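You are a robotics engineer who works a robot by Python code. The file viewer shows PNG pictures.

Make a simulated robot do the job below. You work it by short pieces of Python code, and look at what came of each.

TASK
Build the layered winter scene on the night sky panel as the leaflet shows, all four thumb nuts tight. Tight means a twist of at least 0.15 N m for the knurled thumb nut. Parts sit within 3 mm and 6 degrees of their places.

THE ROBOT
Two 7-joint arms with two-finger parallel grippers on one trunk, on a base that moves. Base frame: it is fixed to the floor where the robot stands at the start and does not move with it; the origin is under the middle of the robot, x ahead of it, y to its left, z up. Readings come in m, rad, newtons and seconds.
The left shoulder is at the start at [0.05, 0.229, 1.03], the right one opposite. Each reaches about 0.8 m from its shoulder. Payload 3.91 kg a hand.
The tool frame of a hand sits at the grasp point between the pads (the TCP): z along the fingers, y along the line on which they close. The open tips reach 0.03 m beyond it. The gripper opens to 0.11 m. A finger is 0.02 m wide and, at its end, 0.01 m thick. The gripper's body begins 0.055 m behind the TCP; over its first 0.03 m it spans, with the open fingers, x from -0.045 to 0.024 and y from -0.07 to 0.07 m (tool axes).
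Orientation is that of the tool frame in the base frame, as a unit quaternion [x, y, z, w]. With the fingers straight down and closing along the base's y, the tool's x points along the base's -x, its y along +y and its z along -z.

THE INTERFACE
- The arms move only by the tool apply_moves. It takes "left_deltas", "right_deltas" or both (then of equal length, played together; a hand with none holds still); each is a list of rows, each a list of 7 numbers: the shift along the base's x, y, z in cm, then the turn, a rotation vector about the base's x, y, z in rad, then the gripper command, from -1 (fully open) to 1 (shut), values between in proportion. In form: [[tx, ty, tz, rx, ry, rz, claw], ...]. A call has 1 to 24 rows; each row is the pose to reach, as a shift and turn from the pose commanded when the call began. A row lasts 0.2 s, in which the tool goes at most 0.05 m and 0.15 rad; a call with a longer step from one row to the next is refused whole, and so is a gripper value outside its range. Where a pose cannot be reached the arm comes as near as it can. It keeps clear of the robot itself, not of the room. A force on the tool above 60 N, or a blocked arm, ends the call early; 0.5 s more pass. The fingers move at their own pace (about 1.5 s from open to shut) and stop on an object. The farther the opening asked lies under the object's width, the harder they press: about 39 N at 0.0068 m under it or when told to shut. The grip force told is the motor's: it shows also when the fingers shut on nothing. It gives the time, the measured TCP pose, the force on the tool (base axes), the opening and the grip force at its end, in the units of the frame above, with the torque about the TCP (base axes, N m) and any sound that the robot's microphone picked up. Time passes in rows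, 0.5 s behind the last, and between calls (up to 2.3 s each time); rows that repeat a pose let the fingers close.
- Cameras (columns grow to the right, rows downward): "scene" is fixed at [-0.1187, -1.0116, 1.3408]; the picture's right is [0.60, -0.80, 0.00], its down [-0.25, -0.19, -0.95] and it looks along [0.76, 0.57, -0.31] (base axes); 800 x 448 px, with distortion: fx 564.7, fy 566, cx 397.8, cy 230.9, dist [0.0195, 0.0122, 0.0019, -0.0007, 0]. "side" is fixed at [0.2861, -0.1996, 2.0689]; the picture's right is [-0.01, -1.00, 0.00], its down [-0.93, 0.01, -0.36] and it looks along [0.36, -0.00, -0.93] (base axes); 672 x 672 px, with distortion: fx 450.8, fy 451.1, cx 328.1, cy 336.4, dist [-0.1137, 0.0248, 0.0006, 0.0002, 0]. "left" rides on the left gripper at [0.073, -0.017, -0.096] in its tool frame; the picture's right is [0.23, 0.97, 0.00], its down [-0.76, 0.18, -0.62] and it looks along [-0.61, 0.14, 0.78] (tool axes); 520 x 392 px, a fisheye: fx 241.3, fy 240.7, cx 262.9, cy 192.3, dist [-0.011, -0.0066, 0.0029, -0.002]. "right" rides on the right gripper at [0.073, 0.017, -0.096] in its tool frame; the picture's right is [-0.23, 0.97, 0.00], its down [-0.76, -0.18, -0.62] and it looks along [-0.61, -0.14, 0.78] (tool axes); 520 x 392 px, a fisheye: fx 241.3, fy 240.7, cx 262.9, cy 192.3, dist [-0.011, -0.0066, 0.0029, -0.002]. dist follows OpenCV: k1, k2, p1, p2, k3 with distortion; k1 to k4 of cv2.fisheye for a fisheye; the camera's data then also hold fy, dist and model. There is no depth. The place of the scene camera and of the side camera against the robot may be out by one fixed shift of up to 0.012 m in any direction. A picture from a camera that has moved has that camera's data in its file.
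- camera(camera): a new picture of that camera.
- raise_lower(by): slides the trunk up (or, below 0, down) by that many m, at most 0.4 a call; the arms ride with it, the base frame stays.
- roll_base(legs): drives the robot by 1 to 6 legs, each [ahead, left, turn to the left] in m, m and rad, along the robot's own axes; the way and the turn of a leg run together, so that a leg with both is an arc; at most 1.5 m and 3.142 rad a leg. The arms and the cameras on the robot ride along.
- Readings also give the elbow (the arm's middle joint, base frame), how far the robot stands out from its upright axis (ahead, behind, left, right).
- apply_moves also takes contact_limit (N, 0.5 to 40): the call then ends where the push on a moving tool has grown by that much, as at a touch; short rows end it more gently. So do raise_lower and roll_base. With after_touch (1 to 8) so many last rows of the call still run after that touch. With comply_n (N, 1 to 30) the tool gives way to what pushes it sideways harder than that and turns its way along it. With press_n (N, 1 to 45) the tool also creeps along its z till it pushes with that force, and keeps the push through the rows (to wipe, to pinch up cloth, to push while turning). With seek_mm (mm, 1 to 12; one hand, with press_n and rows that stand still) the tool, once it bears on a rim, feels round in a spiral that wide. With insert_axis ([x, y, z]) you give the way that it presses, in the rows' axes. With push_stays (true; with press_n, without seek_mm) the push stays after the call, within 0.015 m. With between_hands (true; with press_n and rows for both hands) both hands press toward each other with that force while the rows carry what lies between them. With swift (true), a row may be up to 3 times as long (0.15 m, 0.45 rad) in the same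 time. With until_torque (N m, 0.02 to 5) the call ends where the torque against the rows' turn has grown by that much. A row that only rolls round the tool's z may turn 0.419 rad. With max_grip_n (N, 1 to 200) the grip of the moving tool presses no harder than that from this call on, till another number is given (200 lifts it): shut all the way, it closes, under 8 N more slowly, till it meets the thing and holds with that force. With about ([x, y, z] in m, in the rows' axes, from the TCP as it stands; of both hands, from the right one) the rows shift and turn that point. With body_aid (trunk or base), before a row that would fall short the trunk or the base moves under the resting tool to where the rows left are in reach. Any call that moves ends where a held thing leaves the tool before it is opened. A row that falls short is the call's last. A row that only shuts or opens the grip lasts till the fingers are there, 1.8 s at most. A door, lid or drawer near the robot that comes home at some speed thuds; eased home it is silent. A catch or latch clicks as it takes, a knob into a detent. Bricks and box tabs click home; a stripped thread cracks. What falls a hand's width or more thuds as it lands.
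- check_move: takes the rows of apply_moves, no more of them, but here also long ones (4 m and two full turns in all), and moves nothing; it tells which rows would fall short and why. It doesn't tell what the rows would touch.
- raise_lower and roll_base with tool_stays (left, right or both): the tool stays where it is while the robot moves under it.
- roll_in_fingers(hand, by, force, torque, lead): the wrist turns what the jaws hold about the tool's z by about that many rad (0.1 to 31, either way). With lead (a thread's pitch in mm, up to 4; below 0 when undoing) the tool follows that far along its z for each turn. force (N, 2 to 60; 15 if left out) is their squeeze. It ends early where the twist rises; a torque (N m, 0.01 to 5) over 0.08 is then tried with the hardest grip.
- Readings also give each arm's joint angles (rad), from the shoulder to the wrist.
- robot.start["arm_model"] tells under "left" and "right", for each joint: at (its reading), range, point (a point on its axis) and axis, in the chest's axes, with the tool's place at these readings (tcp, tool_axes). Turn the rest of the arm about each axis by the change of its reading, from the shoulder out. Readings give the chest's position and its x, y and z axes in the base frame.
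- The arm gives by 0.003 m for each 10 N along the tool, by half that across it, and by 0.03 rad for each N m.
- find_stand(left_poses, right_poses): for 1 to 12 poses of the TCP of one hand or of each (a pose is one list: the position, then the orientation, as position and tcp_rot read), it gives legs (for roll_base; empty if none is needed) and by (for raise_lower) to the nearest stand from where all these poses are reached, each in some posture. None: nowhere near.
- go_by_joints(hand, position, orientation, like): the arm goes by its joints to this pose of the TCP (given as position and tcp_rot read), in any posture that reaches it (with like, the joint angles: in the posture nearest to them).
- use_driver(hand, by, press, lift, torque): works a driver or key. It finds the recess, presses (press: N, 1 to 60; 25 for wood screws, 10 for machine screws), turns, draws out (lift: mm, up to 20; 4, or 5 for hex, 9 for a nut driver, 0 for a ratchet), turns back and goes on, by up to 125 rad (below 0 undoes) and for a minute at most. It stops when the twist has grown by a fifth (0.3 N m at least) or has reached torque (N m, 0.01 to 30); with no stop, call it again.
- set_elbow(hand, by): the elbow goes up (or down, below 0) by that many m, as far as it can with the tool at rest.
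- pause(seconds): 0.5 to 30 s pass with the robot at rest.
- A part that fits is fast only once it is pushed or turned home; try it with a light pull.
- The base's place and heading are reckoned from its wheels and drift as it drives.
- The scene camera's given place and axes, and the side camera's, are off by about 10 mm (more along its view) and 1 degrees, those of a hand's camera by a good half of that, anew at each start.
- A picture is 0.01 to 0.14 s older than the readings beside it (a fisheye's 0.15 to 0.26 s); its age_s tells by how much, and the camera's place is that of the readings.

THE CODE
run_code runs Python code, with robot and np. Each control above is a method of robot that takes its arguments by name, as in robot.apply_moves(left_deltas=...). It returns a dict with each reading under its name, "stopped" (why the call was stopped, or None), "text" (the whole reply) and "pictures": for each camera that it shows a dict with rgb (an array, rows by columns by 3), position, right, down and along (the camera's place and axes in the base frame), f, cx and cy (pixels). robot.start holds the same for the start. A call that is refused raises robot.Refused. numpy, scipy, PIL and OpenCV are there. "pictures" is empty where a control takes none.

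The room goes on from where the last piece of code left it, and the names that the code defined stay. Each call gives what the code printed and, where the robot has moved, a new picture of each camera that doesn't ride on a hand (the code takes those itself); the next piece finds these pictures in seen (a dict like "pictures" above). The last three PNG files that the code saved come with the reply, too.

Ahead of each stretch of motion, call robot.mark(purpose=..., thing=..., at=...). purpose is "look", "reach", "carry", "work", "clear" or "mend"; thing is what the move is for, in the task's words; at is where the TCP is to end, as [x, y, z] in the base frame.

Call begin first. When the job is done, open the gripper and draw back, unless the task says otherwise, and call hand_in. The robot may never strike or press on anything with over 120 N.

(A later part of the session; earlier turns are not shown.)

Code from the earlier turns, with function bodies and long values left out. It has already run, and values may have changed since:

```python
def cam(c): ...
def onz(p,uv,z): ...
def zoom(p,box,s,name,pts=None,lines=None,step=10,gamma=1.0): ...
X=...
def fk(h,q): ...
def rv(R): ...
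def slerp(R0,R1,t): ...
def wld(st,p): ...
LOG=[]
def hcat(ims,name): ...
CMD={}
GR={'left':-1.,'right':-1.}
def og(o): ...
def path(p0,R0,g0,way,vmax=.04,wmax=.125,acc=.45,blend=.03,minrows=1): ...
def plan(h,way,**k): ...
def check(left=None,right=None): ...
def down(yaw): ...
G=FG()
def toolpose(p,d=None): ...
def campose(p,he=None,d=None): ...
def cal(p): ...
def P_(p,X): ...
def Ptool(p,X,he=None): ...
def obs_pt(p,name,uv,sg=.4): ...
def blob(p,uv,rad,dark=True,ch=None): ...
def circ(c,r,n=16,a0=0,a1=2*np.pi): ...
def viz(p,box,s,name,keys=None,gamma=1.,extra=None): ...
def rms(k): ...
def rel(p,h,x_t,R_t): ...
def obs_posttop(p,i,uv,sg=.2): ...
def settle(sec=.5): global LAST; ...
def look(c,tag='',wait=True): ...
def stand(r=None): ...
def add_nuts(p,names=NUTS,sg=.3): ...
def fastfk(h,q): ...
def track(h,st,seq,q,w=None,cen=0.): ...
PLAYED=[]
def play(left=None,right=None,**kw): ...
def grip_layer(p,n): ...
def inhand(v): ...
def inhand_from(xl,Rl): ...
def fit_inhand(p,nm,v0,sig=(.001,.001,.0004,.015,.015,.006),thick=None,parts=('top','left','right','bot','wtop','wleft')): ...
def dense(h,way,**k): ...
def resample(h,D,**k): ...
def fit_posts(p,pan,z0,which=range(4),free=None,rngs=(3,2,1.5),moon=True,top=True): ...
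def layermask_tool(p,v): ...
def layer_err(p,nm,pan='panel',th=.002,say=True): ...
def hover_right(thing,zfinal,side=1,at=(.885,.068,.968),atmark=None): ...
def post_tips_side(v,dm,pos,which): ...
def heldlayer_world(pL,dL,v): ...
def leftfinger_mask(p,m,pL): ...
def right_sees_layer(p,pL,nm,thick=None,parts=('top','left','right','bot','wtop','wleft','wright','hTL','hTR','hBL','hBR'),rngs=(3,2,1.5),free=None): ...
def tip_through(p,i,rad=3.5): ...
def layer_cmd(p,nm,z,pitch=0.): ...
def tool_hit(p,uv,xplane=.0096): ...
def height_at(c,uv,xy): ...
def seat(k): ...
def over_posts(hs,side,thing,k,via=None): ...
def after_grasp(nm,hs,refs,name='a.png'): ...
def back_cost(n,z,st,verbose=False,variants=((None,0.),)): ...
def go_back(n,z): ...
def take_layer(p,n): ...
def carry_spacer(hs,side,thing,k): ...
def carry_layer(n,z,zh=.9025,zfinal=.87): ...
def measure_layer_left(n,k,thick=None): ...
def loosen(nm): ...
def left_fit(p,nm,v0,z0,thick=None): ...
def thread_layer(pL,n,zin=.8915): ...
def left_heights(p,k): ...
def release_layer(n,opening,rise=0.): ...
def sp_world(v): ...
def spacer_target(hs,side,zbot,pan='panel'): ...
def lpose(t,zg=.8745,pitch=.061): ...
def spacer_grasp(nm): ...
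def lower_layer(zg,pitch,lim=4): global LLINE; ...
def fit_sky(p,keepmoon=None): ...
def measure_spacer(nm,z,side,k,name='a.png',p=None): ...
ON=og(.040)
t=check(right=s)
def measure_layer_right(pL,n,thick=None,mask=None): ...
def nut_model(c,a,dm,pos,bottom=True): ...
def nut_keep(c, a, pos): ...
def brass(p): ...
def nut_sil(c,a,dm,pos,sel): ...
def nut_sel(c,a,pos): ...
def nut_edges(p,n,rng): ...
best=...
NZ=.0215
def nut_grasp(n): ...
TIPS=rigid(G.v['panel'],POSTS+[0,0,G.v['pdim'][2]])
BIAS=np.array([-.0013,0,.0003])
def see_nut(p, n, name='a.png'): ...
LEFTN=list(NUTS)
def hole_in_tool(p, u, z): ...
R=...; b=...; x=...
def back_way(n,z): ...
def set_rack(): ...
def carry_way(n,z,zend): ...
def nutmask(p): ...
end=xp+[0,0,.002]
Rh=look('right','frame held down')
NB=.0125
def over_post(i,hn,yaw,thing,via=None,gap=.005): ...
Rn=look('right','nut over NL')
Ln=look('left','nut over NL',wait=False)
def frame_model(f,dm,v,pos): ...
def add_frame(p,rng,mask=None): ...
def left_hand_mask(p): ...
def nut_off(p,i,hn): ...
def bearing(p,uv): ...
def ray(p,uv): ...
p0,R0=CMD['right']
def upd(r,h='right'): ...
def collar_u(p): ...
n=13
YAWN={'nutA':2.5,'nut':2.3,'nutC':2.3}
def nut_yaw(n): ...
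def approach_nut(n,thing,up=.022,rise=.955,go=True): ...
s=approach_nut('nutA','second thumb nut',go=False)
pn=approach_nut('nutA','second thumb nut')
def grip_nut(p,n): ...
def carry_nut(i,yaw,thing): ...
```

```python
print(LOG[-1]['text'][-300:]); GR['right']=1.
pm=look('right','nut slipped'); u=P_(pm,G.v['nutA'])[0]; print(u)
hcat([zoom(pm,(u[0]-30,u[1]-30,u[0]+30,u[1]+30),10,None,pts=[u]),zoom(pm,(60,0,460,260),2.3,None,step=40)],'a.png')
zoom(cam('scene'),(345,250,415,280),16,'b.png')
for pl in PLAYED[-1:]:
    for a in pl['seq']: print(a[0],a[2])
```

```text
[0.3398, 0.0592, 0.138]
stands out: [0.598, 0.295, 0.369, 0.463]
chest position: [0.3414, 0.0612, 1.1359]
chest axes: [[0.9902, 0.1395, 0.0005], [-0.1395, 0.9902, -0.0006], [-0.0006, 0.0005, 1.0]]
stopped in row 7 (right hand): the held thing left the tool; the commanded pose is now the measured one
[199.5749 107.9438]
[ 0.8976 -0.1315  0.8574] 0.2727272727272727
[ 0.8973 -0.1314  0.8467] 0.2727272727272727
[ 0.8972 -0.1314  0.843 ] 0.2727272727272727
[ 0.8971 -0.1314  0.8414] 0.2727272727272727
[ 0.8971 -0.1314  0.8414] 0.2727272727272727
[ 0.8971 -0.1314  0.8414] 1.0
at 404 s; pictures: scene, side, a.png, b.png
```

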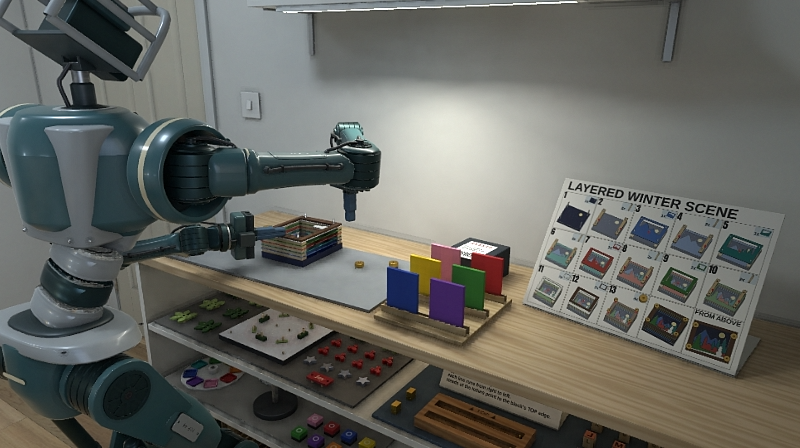

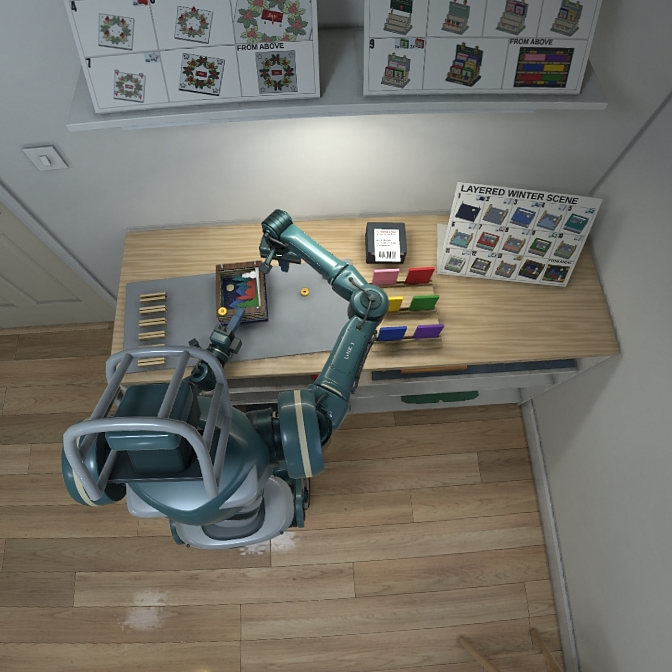

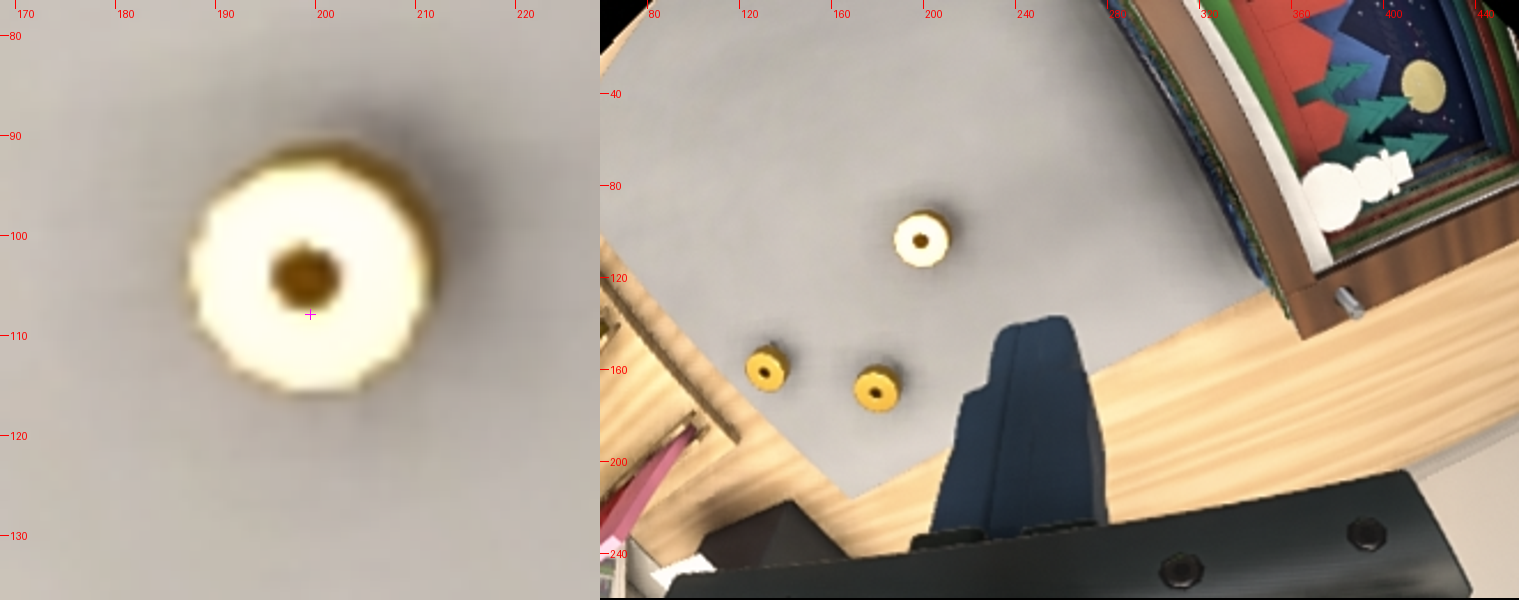

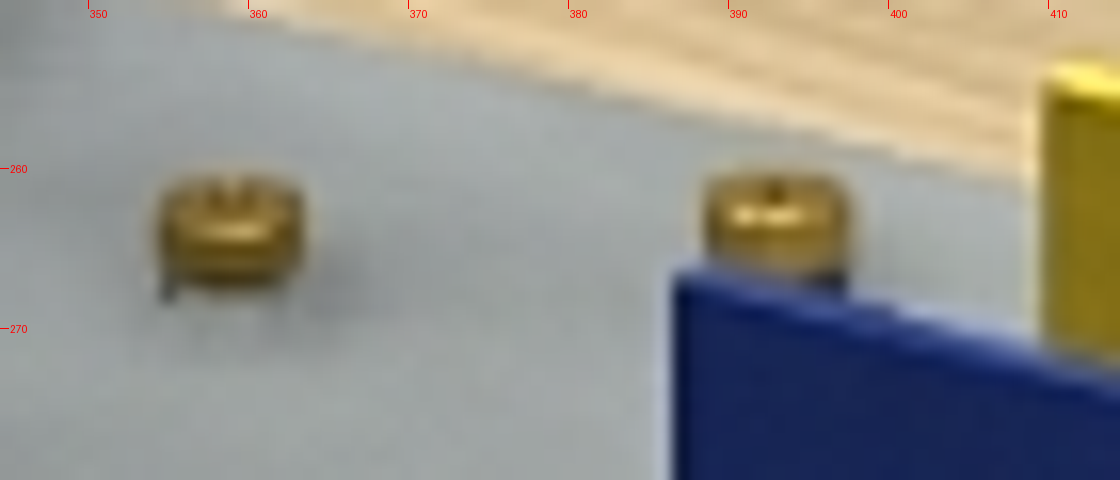

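```python
add_nuts(pm,LEFTN); G.solve(free=[pm['pn']],it=3)
b=blob(pm,[199,104],5.); X=onz(cal(pm),b,.8197)[0]; print(X,X-G.v['nutA'])
n='nutA2'; G.var(n,X,[.002,.002,.0004]); obs_pt(pm,n,b,.4); G.var('a'+n,[0.]); LEFTN.append(n); YAWN[n]=2.85
best=[]
for a in np.arange(0,np.pi/6,.035):
    G.v['a'+n]=np.array([a]); nut_edges(pm,n,2); names,fn,_=G.f[(pm['id'],'e'+n)]; r_=fn(*[G.v[k] for k in names]); best.append((np.minimum(np.diff(r_)**2,1).mean(),a))
G.f.pop((pm['id'],'e'+n)); print(np.round([b_[0] for b_ in best],2)); G.v['a'+n]=np.array([min(best)[1]]); print(G.v['a'+n],nut_yaw(n))
CMD['right'][0]=CMD['right'][0]
x,R=nut_grasp(n); p0,R0=CMD['right']; end=x+[0,0,.022]-BIAS
s=plan('right',[(np.r_[end[:2]+(p0[:2]-end[:2])*.12,.91],slerp(R0,R,.9),ON,.03),(end,R,ON)],vmax=.034); s=[(a,b_,ON) for a,b_,_ in s]; s=s[:-1]+[(end+(s[-2][0]-end)*.3,R,ON),s[-1]]
t=check(right=s); assert 'every row' in t,t
robot.mark(purpose='mend',thing='pick up the second thumb nut again after it slipped',at=[float(v) for v in x])
r=play(right=s); pn=look('right','above '+n); see_nut(pn,n)
```

```text
Traceback (most recent call last):
  File "code141", line 2, in <module>
    b=blob(pm,[199,104],5.); X=onz(cal(pm),b,.8197)[0]; print(X,X-G.v['nutA'])
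                               ~~~^^^^^^^^^^^^^^^^^
  File "code3", line 31, in onz
    r=ray(p,uv); t=(z-p['position'][2])/r[:,2]; return p['position']+r*t[:,None]
                                        ~^^^^^
IndexError: too many indices for array: array is 1-dimensional, but 2 were indexed
at 404 s; pictures: none, as the robot has not moved
```

```python
import linecache,re
ray_cal=ray
defs={}
for k in range(1,142):
    src=''.join(linecache.getlines('code%d'%k))
    for m in re.finditer(r'^def (\w+)\(',src,re.M): defs.setdefault(m.group(1),[]).append(k)
print({k:v for k,v in defs.items() if len(v)>1})
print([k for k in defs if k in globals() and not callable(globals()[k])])
L=linecache.getlines('code3'); i=[j for j,l in enumerate(L) if l.startswith('def ray')][0]; j=i+1
while L[j].startswith(' '): j+=1
print(''.join(L[i:j]))
```

```text
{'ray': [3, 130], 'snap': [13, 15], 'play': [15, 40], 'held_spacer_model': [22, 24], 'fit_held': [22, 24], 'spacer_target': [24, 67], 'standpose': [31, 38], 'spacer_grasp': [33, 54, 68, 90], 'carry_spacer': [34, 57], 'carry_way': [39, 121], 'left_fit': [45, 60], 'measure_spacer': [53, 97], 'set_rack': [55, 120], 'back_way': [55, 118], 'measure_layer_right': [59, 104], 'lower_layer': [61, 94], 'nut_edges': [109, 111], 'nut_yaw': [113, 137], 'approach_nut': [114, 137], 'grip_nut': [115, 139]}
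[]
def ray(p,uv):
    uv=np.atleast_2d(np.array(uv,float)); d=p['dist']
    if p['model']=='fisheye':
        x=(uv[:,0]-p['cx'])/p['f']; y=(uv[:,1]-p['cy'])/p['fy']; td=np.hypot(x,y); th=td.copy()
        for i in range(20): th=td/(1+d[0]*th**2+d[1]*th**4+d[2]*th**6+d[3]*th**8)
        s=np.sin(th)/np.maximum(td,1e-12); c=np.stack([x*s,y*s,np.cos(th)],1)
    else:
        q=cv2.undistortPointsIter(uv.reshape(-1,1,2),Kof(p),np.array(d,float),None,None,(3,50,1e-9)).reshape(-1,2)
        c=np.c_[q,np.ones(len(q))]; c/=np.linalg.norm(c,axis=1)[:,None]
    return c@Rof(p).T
at 404 s; pictures: none, as the robot has not moved
```

```python
exec(''.join(L[i:j]))
b=blob(pm,[199,104],5.); X=onz(cal(pm),b,.8197)[0]; print(X,X-G.v['nutA'])
n='nutA2'; G.var(n,X,[.002,.002,.0004]); obs_pt(pm,n,b,.4); G.var('a'+n,[0.]); LEFTN.append(n); YAWN[n]=2.85
best=[]
for a in np.arange(0,np.pi/6,.035):
    G.v['a'+n]=np.array([a]); nut_edges(pm,n,2); names,fn,_=G.f[(pm['id'],'e'+n)]; r_=fn(*[G.v[k] for k in names]); best.append((np.minimum(np.diff(r_)**2,1).mean(),a))
G.f.pop((pm['id'],'e'+n)); print(np.round([b_[0] for b_ in best],2)); G.v['a'+n]=np.array([min(best)[1]]); print(G.v['a'+n],nut_yaw(n))
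x,R=nut_grasp(n); p0,R0=CMD['right']; end=x+[0,0,.022]-BIAS
s=plan('right',[(np.r_[end[:2]+(p0[:2]-end[:2])*.12,.91],slerp(R0,R,.9),ON,.03),(end,R,ON)],vmax=.034); s=[(a,b_,ON) for a,b_,_ in s]; s=s[:-1]+[(end+(s[-2][0]-end)*.3,R,ON),s[-1]]
t=check(right=s); assert 'every row' in t,t
robot.mark(purpose='mend',thing='pick up the second thumb nut again after it slipped',at=[float(v) for v in x])
r=play(right=s); pn=look('right','above '+n); see_nut(pn,n)
```

```text
[ 0.8932 -0.1304  0.8197] [-0.0033  0.0011  0.0002]
[0.48 0.41 0.46 0.46 0.47 0.39 0.34 0.29 0.28 0.26 0.31 0.36 0.39 0.47 0.45]
[0.315] 2.671194490192345
t 405.7 stopped None chest z 1.1359
  right [ 0.8949 -0.1329  0.8607] err mm [ 0.4 -2.5 -2.2] mrad [ 3.4 -2.9  2.3] F [0.2, 0.5, 0.4] T [0.03, -0.01, 0.01] open 0.04 0.1 
     q [1.339, 0.803, -1.491, 1.475, -1.723, 1.468, -1.861] elb [0.6754, -0.3391, 1.085]
  * left_still pressing with 10
  * right joints allow a turn about the tool's z of [4.887, -1.047]
hole pred [252.4227 140.9508] seen [252.6456 140.8106]
nutA2 [ 0.8934 -0.1304  0.8198] angle [0.3591] yaw 2.7153111586358896 in tool mm [ 1.3232  0.8446 41.8005] tool-cmd [-0.312  -1.4842 -1.3   ] (36, 0.65)
at 406 s; pictures: scene, side, a.png
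```

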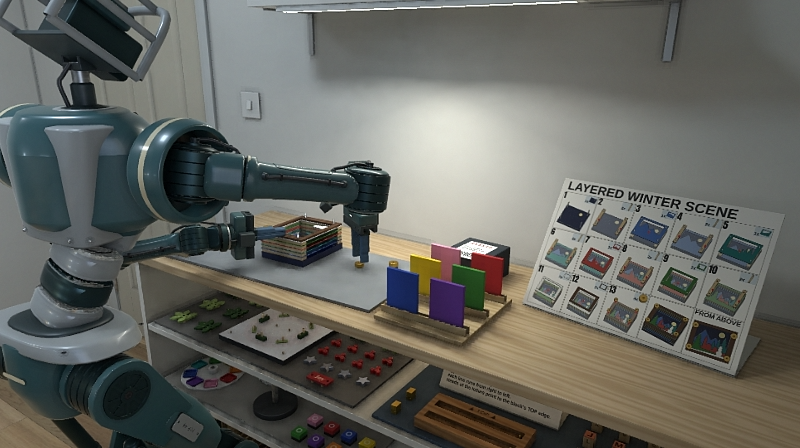

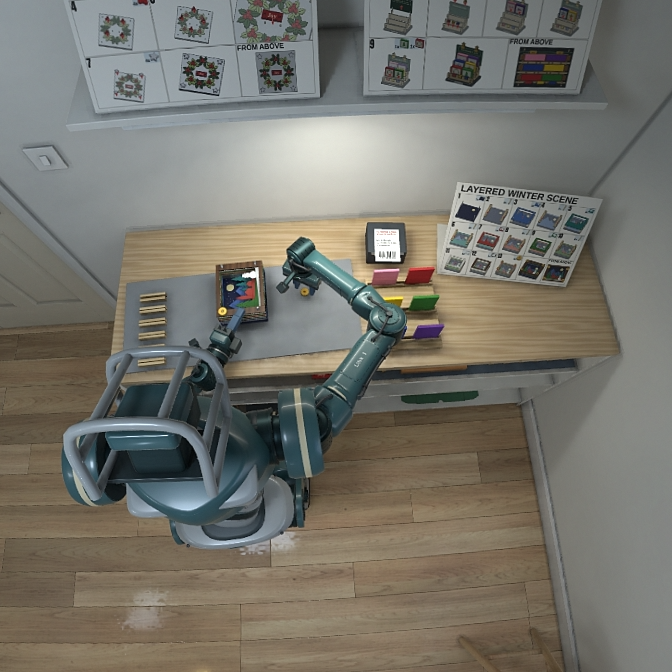

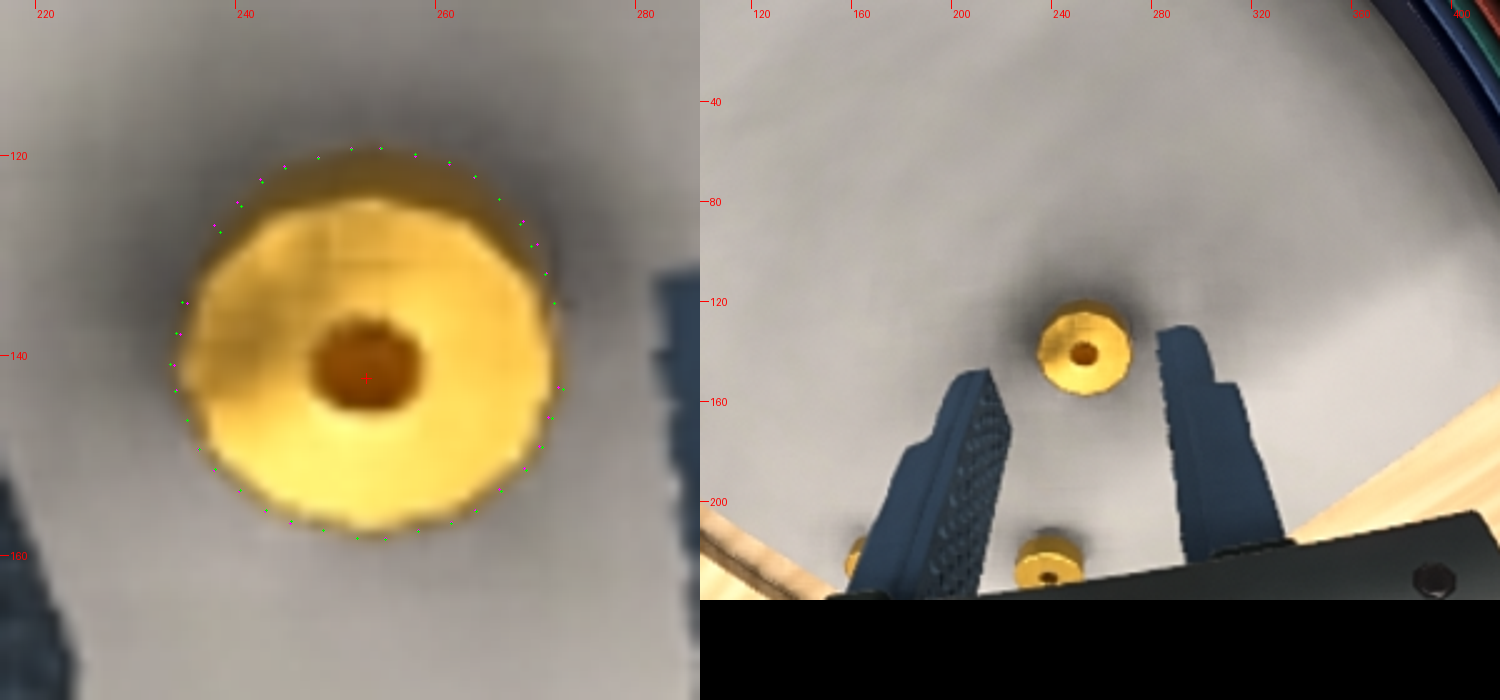

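```python
NZ=.0205
grip_nut(pn,'nutA2')
q=look('right','nutA2 gripped'); add_nuts(q,LEFTN); G.solve(free=[q['pn']],it=3)
x,R=toolpose(q); z=(R.T@(G.v['nutA2']-x))[2]; print('top in tool',z,LAST['right_opening'],LAST['right_finger_force'],LAST['right_mean force'])
zoom(q,(205,120,305,200),10,'a.png',pts=[Ptool(q,np.array([[0,0,z]]))[0]],step=10); qn=q
```

```text
by outline [ 1.3232  0.8446 41.8005] by hole [ 2.1664  0.7501 41.8005]
shift [ -1.0131   1.5528 -21.3001] [-2.025   2.4261 42.8663]
t 407.9 stopped None chest z 1.1359
  right [ 0.8927 -0.1295  0.8409] err mm [-0.7 -0.7 -0.7] mrad [ 0.1 -2.   4.5] F [-0.7, -0.1, -0.3] T [0.0, 0.01, 0.0] open 0.0231 39.4 
     q [1.307, 0.785, -1.506, 1.456, -1.744, 1.433, -1.902] elb [0.675, -0.3314, 1.0726]
  * left_mean force [-0.06, 0.62, 10.14]
  * left_still pressing with 10
  * right_mean force [0.14, 0.01, 0.4]
  * right joints allow a turn about the tool's z of [4.887, -1.047]
top in tool 0.021489856061607426 0.0231 39.3 [0.0, 0.29, -0.23]
at 408 s; pictures: scene, side, a.png
```

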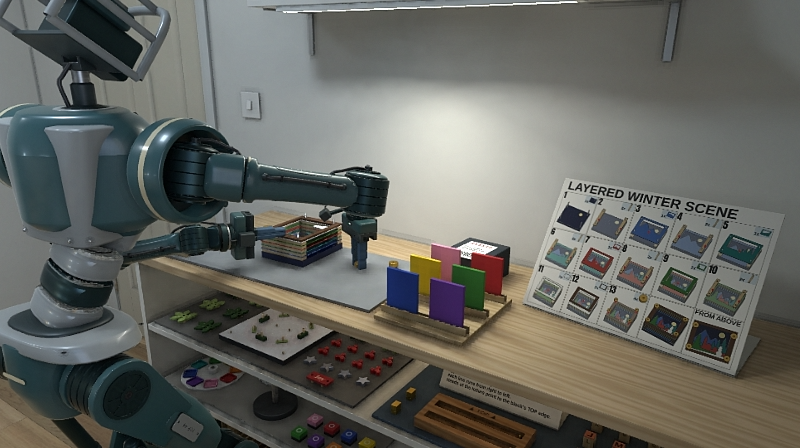

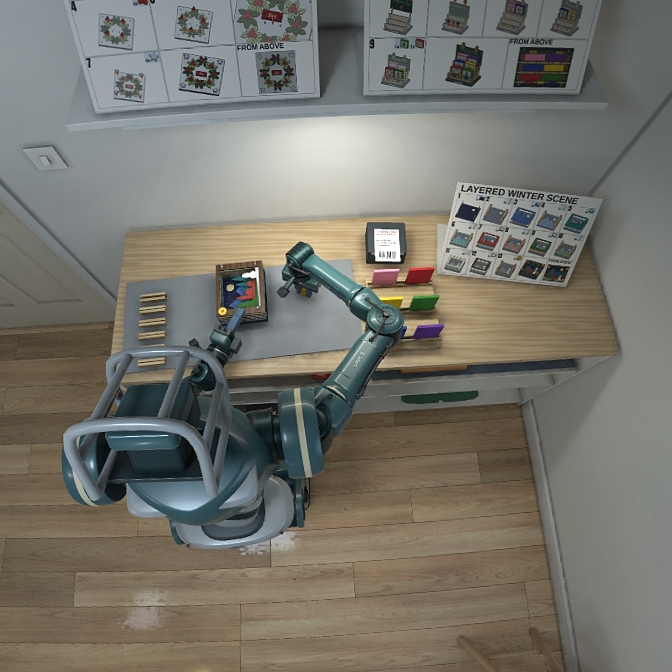

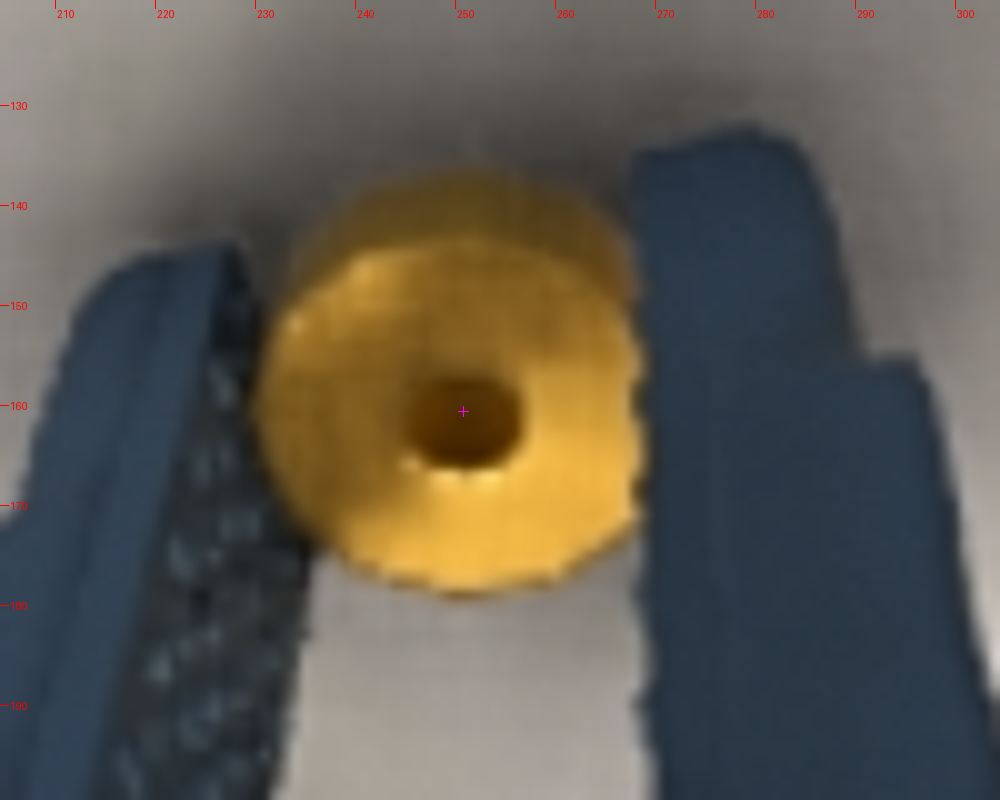

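```python
def over_post(i,hn,yaw,thing,go=True,gap=.005):
    R=down(yaw); x=TIPS[i]+[0,0,gap+hn[2]+NB]-R@np.r_[hn[:2],0]-BIAS*[.8,0,0]; p0,R0=CMD['right']
    first=[(p0+[0,0,d],R0,1.) for d in(.003,.012)]; p1=first[-1][0]
    way=[(p1+[0,0,.035],R0,1.,.03),(np.r_[p0[:2]+(x[:2]-p0[:2])*.3,.958],slerp(R0,R,.4),1.,.04),(np.r_[x[:2]+(p0[:2]-x[:2])*.04,x[2]+.018],slerp(R0,R,.97),1.,.02),(x,R,1.)]
    s=path(p1,R0,1.,way,vmax=.03,acc=.6); s=first+s[:-1]+[(x+(s[-2][0]-x)*.3,R,1.),s[-1]]
    print(len(s),track('right',stand(),s,LAST['right_joint angles'])[-1].round(2))
    t=check(right=s); assert 'every row' in t,t
    if not go: return s
    robot.mark(purpose='carry',thing=thing,at=[float(v) for v in x-[0,0,gap+.01]])
    r=play(right=s); assert not r['stopped']
    p=look('right','nut over %d'%i); q=look('left','nut over %d'%i,wait=False); print(LAST['left_mean force'])
    p['mask']=nutmask(p); p['mask']=left_hand_mask(p); return p,q
hn=np.array([-.0004,0,.021])
Rn,Ln=over_post(3,hn,3.39,'second thumb nut onto the far right post')
zoom(Rn,(100,0,460,240),3.5,'a.png',step=20,pts=P_(Rn,TIPS)); zoom(Ln,(255,40,315,100),14,'b.png',step=10,gamma=.9)
```

```text
12 [ 1.51  0.29 -1.48  0.94 -1.67  1.6  -2.6 ]
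t 411.1 stopped None chest z 1.1359
  right [0.9561 0.0127 0.9316] err mm [-1.2 -1.7 -1.9] mrad [ 2.2 -1.7  0.3] F [-0.1, 0.5, -0.3] T [0.01, -0.02, 0.01] open 0.0231 38.7 
     q [1.499, 0.295, -1.468, 0.955, -1.672, 1.595, -2.594] elb [0.7317, -0.187, 1.1201]
  * left_still pressing with 10
  * right joints allow a turn about the tool's z of [5.585, -0.349]
[-0.11, 0.52, 10.35]
at 412 s; pictures: scene, side, a.png, b.png
```

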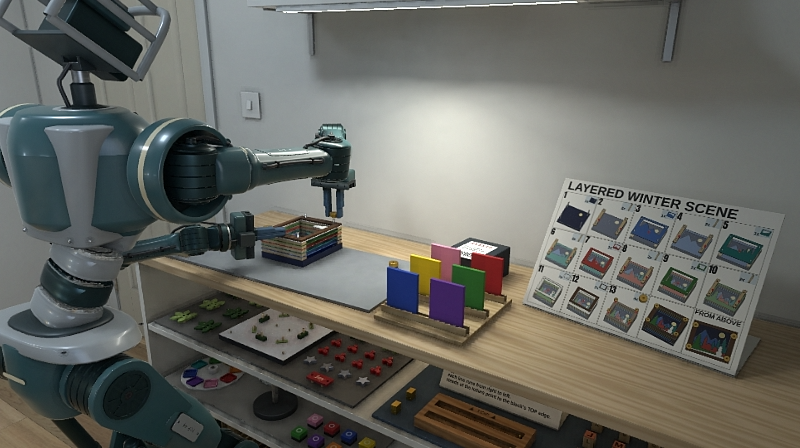

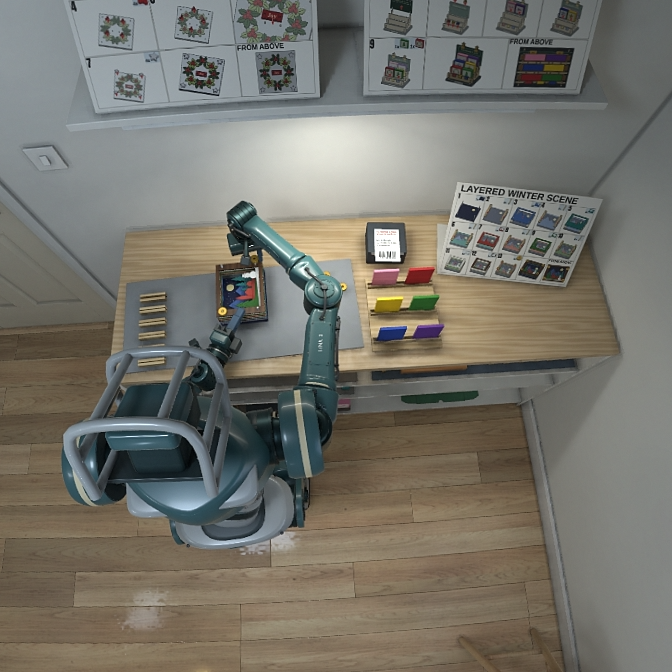

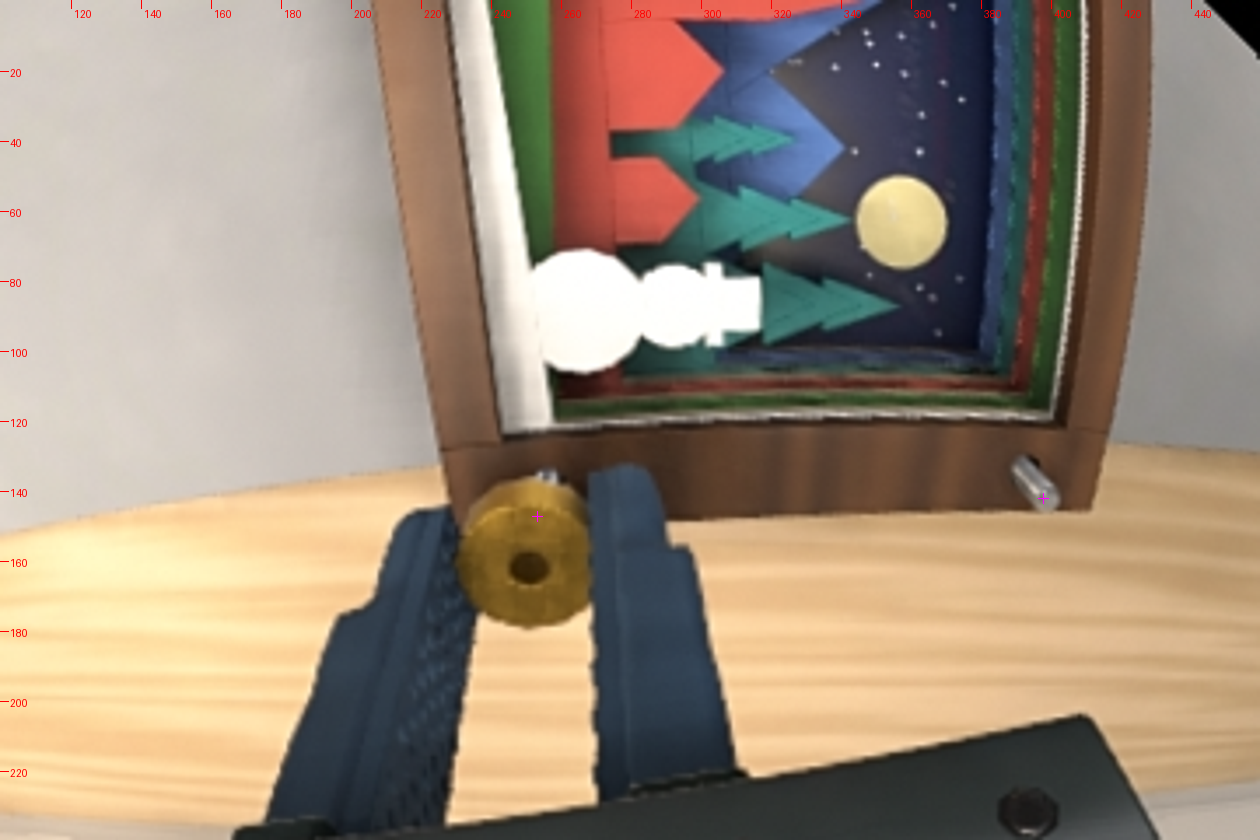

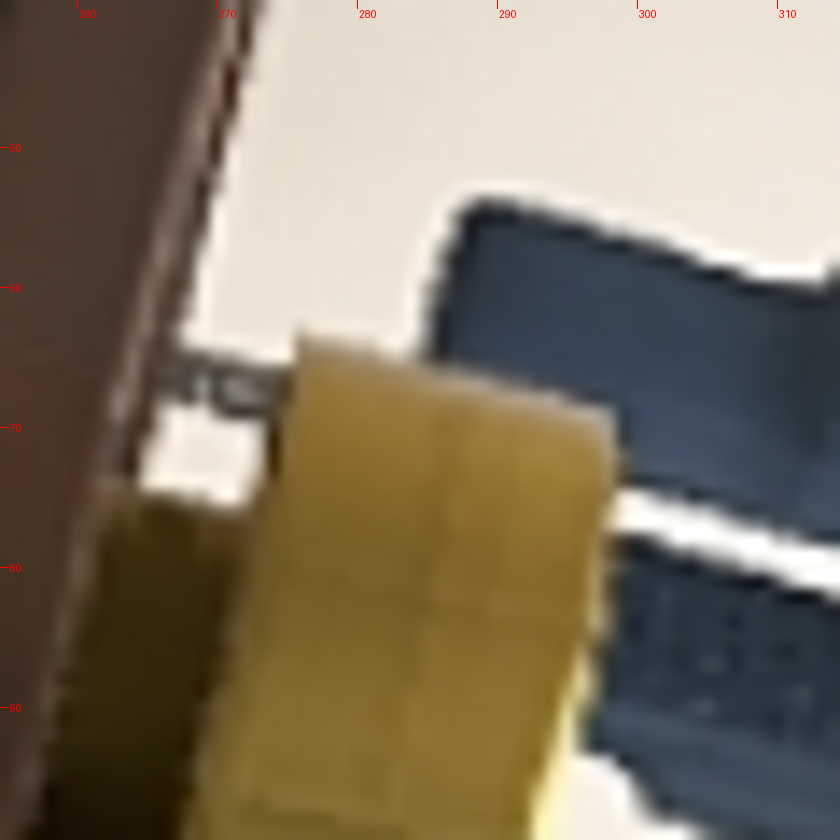

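```python
def measure_nut(p,i,hz,box,sky=True,tips=()):
    G.pr[p['pn']]=(np.zeros(6),np.array([.0015,.0015,.0008,.002,.002,.004]))
    if sky: fit_sky(p)
    for j,rad in tips:
        u0=P_(p,TIPS[j])[0]; u=blob(p,u0,rad,dark=False); print('tip',j,u0,u)
        if np.linalg.norm(u-u0)<2.5: obs_posttop(p,j,u,.4); G.solve(free=[p['pn']],it=3)
    for rng in(2,1.5,1.2): add_frame(p,rng); G.solve(free=[p['pn']],it=3)
    u=blob(p,Ptool(p,np.array([[0,0,hz]]))[0]+[0,.6],8.5)+[0,.2]; h=hole_in_tool(p,u,hz); print('frame',rms((p['id'],'frame')),'hole',u,h*1e3)
    e=nut_off(p,i,h)
    base=circ(TIPS[i]-[0,0,.0123],.0028,12)[:,0]
    hcat([viz(p,box,4,None,keys=['frame','moon'],extra=P_(p,TIPS)),zoom(p,(230,122,275,182),13,None,pts=list(P_(p,base))+[u],step=10,gamma=.8)],'a.png'); return e,h
e,hn=measure_nut(Rn,3,.021,(190,0,440,190))
```

```text
stars 13 moon (20, 0.32) sd [0.28 0.29 0.42 1.91 1.91 1.94] tool-cmd mm [-1.24 -2.38 -0.45]
frame (48, 0.98) hole [250.619  161.8921] [-0.51   -0.2445 21.    ]
collar-tip mm [ 0.66 -1.49  3.02] tool-cmd [-0.5  -1.26 -1.48] sd [0.2  0.17 0.23 1.57 1.61 1.34]
at 412 s; pictures: a.png
```

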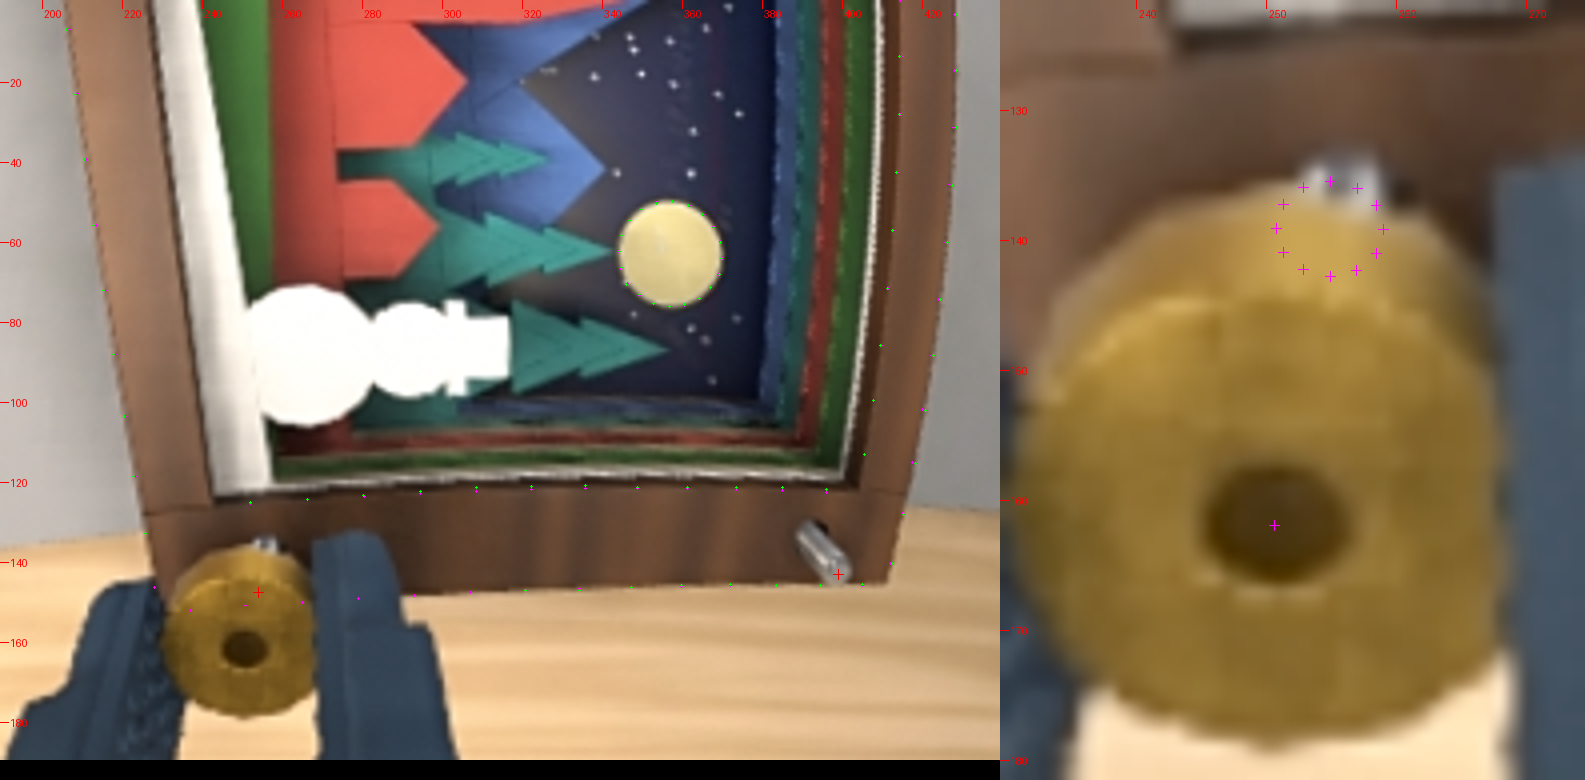

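```python
G.f.pop((Rh['id'],'frame'),None)
for k in [k for k in G.f if k[1]=='frame' and k[0]!=Rn['id']]: G.f.pop(k)
f0=G.v['frame'].copy(); G.pr['frame']=(f0,np.array([.001,.001,.0002,.008]))
for rng in(2,1.5,1.2): add_frame(Rn,rng); G.solve(free=[Rn['pn'],'frame'],it=4)
print(G.v['frame']-f0,rms((Rn['id'],'frame')),rms((Rn['id'],'moon'))); e=nut_off(Rn,3,hn)
def postcheck(p,i,j):
    base=circ(TIPS[i]-[0,0,.0123],.0028,12)[:,0]; u=P_(p,TIPS[j])[0]
    hcat([zoom(p,(u[0]-18,u[1]-18,u[0]+12,u[1]+12),20,None,pts=P_(p,np.concatenate([circ(TIPS[j],.002,8)[:,0],circ(TIPS[j]-[0,0,.0123],.0028,8)[:,0]])),step=5),zoom(p,(240,125,270,155),20,None,pts=P_(p,base),step=5,gamma=.8)],'a.png')
postcheck(Rn,3,2)
```

```text
[-0.0007 -0.0003  0.0003 -0.0024] (47, 0.72) (20, 0.52)
collar-tip mm [ 0.1  -1.94  2.9 ] tool-cmd [-1.15 -1.78 -1.6 ] sd [0.26 0.26 0.28 1.84 1.79 1.9 ]
at 412 s; pictures: a.png
```

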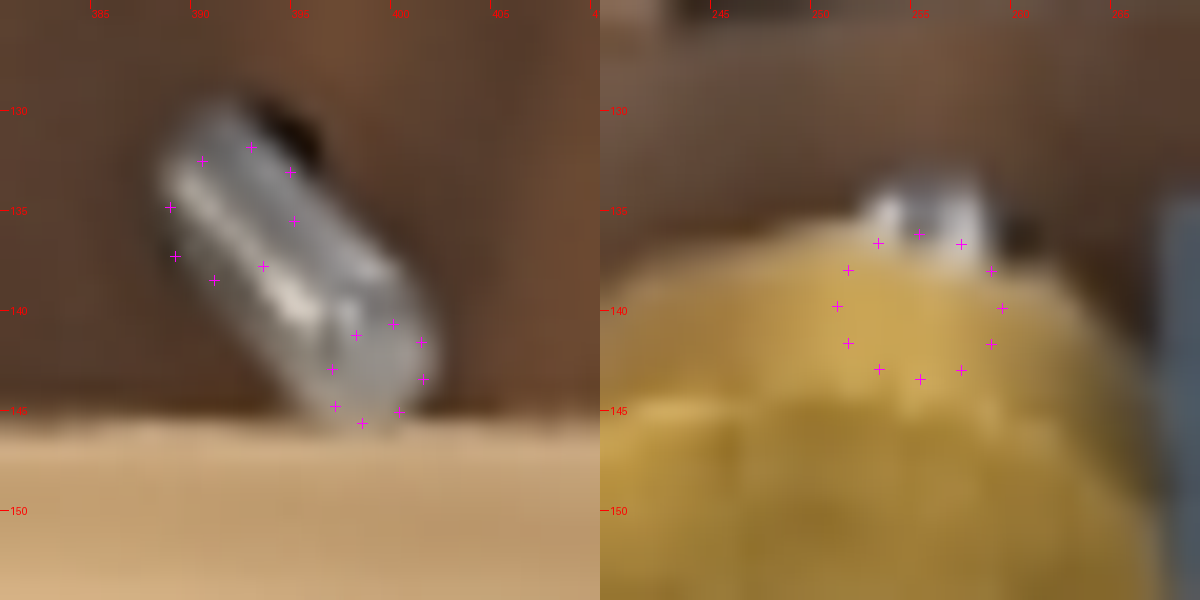

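```python
def slide_on(e,depth=.0105,lim=4):
    p0,R0=CMD['right']; xy=p0[:2]-e[:2]; zt=p0[2]-e[2]          # commanded height with the collar level with the tip
    zs=[p0[2]-.0002,max(zt+.0015,p0[2]-.0025)]+list(zt-np.array([0,.0015,.0035,.006,.008,.0095]))+[zt-depth]
    r=play(right=[(np.r_[xy,z],R0,1.) for z in zs],contact_limit=lim)
    return r,zt,xy,R0
zread=LAST['right_position'][2]
r,zt,xy,R0=slide_on(np.array([0,-.002,.0029])); print('went down mm',(zread-r['right_position'][2])*1e3,r['text'][-200:])
Rq=look('right','nut on FR'); print(LAST['right_mean force'],LAST['right_wrist_torque'],LAST['left_mean force'])
Rq['mask']=nutmask(Rq); Rq['mask']=left_hand_mask(Rq); e2,h2=measure_nut(Rq,3,.021,(190,0,440,190))
```

```text
t 413.7 stopped None chest z 1.1359
  right [0.9562 0.0154 0.9179] err mm [-1.1 -1.  -2.2] mrad [ 0.2 -2.  -1.7] F [-0.7, -0.5, -0.5] T [-0.02, 0.03, -0.01] open 0.023 39.2 
     q [1.48, 0.284, -1.477, 0.941, -1.681, 1.574, -2.595] elb [0.7318, -0.1836, 1.1089]
  * left_still pressing with 10
  * right joints allow a turn about the tool's z of [5.585, -0.349]
went down mm 14.799999999999924 eading: [0.3398, 0.0592, 0.138]
stands out: [0.65, 0.295, 0.369, 0.362]
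chest position: [0.3413, 0.0608, 1.1359]
chest axes: [[0.9902, 0.1395, 0.0007], [-0.1395, 0.9902, -0.0001], [-0.0007, 0.0, 1.0]]
[0.53, -0.39, -0.96] [-0.04, -0.02, -0.02] [0.1, 0.43, 10.41]
stars 13 moon (20, 0.34) sd [0.24 0.25 0.39 1.9  1.9  1.72] tool-cmd mm [-0.83 -2.15 -0.76]
frame (43, 0.78) hole [250.7123 161.8315] [-0.482 -0.181 21.   ]
collar-tip mm [  0.39   0.15 -10.65] tool-cmd [-0.81 -1.74 -1.75] sd [0.19 0.16 0.21 1.55 1.6  1.34]
at 414 s; pictures: scene, side, a.png
```

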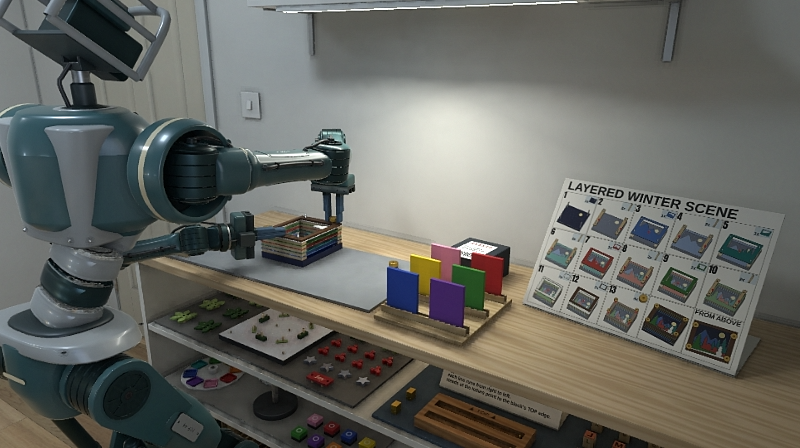

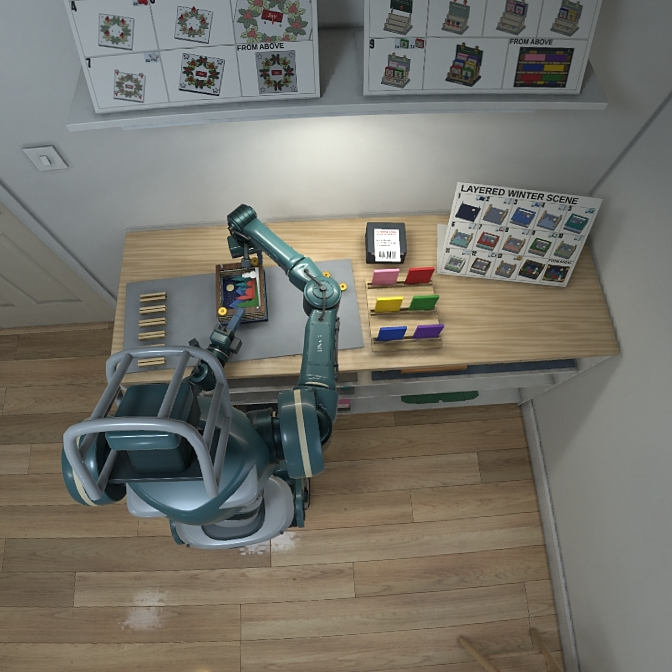

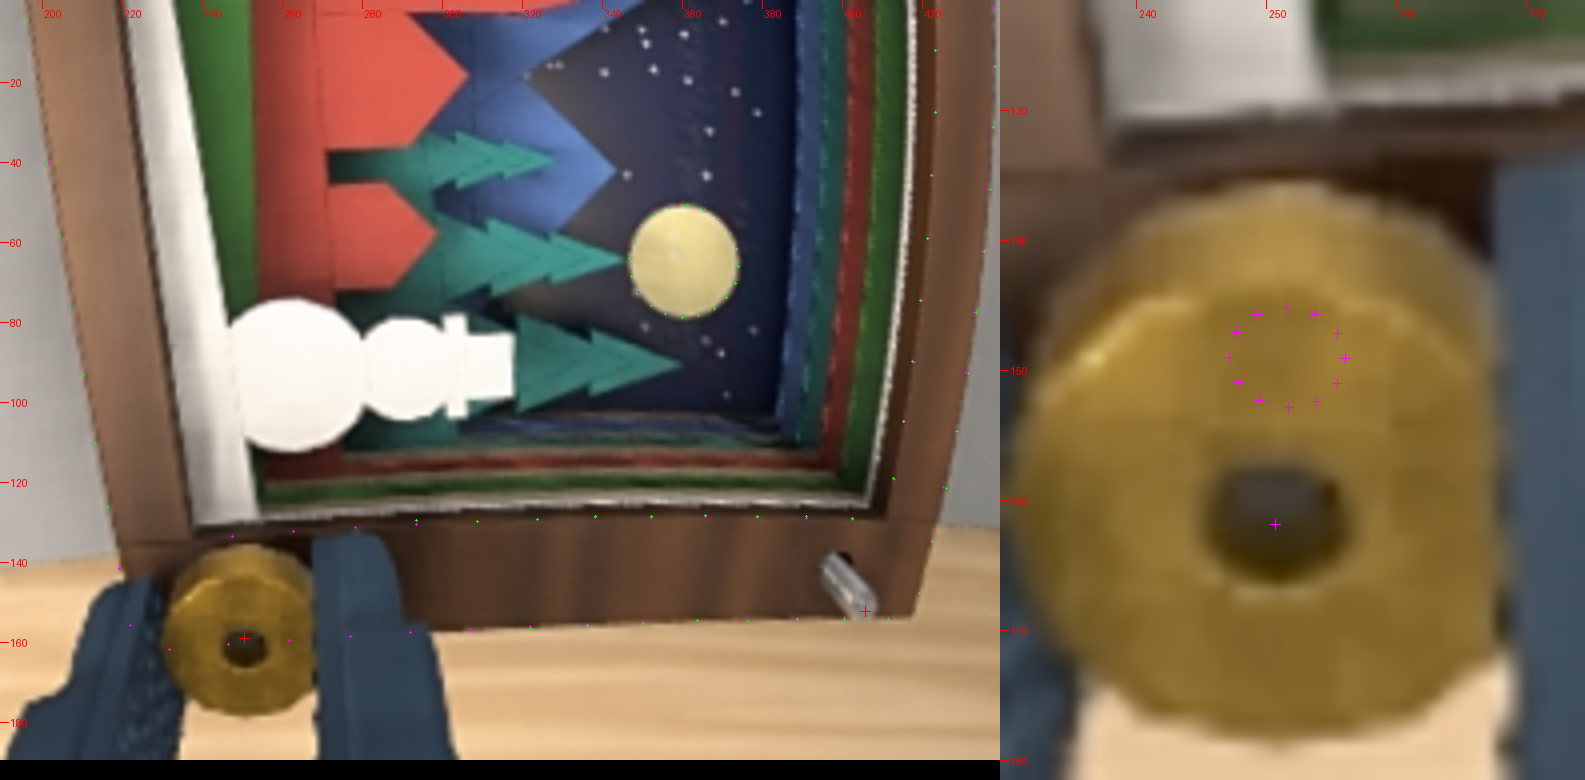

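```python
ST=10*np.pi/6; NR_=13
robot.mark(purpose='work',thing='screw the second thumb nut on, far right post',at=[float(v) for v in TIPS[3]+[0,0,.022]])
rows=[[0,0,0,0,0,0,1.]]*2+[[0,0,0,0,0,-ST*k/NR_,1.] for k in range(1,NR_+1)]
zb=LAST['right_position'][2]
r=robot.apply_moves(right_deltas=rows,press_n=3,until_torque=.1); upd(r); print(r['text'][-200:])
settle(); print(LAST['right_mean force'],LAST['right_wrist_torque'],LAST['left_mean force'],LAST['right_position'],zb)
zoom(cam('scene'),(310,195,360,240),16,'a.png')
```

```text
t 418.1 stopped None chest z 1.1359
  right [0.9569 0.0149 0.918 ] err mm [-0.4 -1.5 -2.1] mrad [   0.3   -2.1 1045.8] F [2.3, -0.7, 2.5] T [0.02, 0.02, 0.05] open 0.0224 39.1 
     q [1.405, 0.272, -1.316, 0.942, -1.824, 1.644, 2.628] elb [0.7302, -0.1808, 1.0927]
  * left_still pressing with 10
  * right joints allow a turn about the tool's z of [0.349, -5.585]
ading: [0.3398, 0.0592, 0.138]
stands out: [0.663, 0.295, 0.369, 0.364]
chest position: [0.3414, 0.0608, 1.1359]
chest axes: [[0.9902, 0.1396, 0.0007], [-0.1396, 0.9902, -0.0001], [-0.0007, 0.0, 1.0]]
[2.31, -0.55, 1.68] [0.01, 0.0, -0.01] [-0.27, 0.65, 10.11] [0.9569, 0.0149, 0.918] 0.9179
at 419 s; pictures: scene, side, a.png
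```

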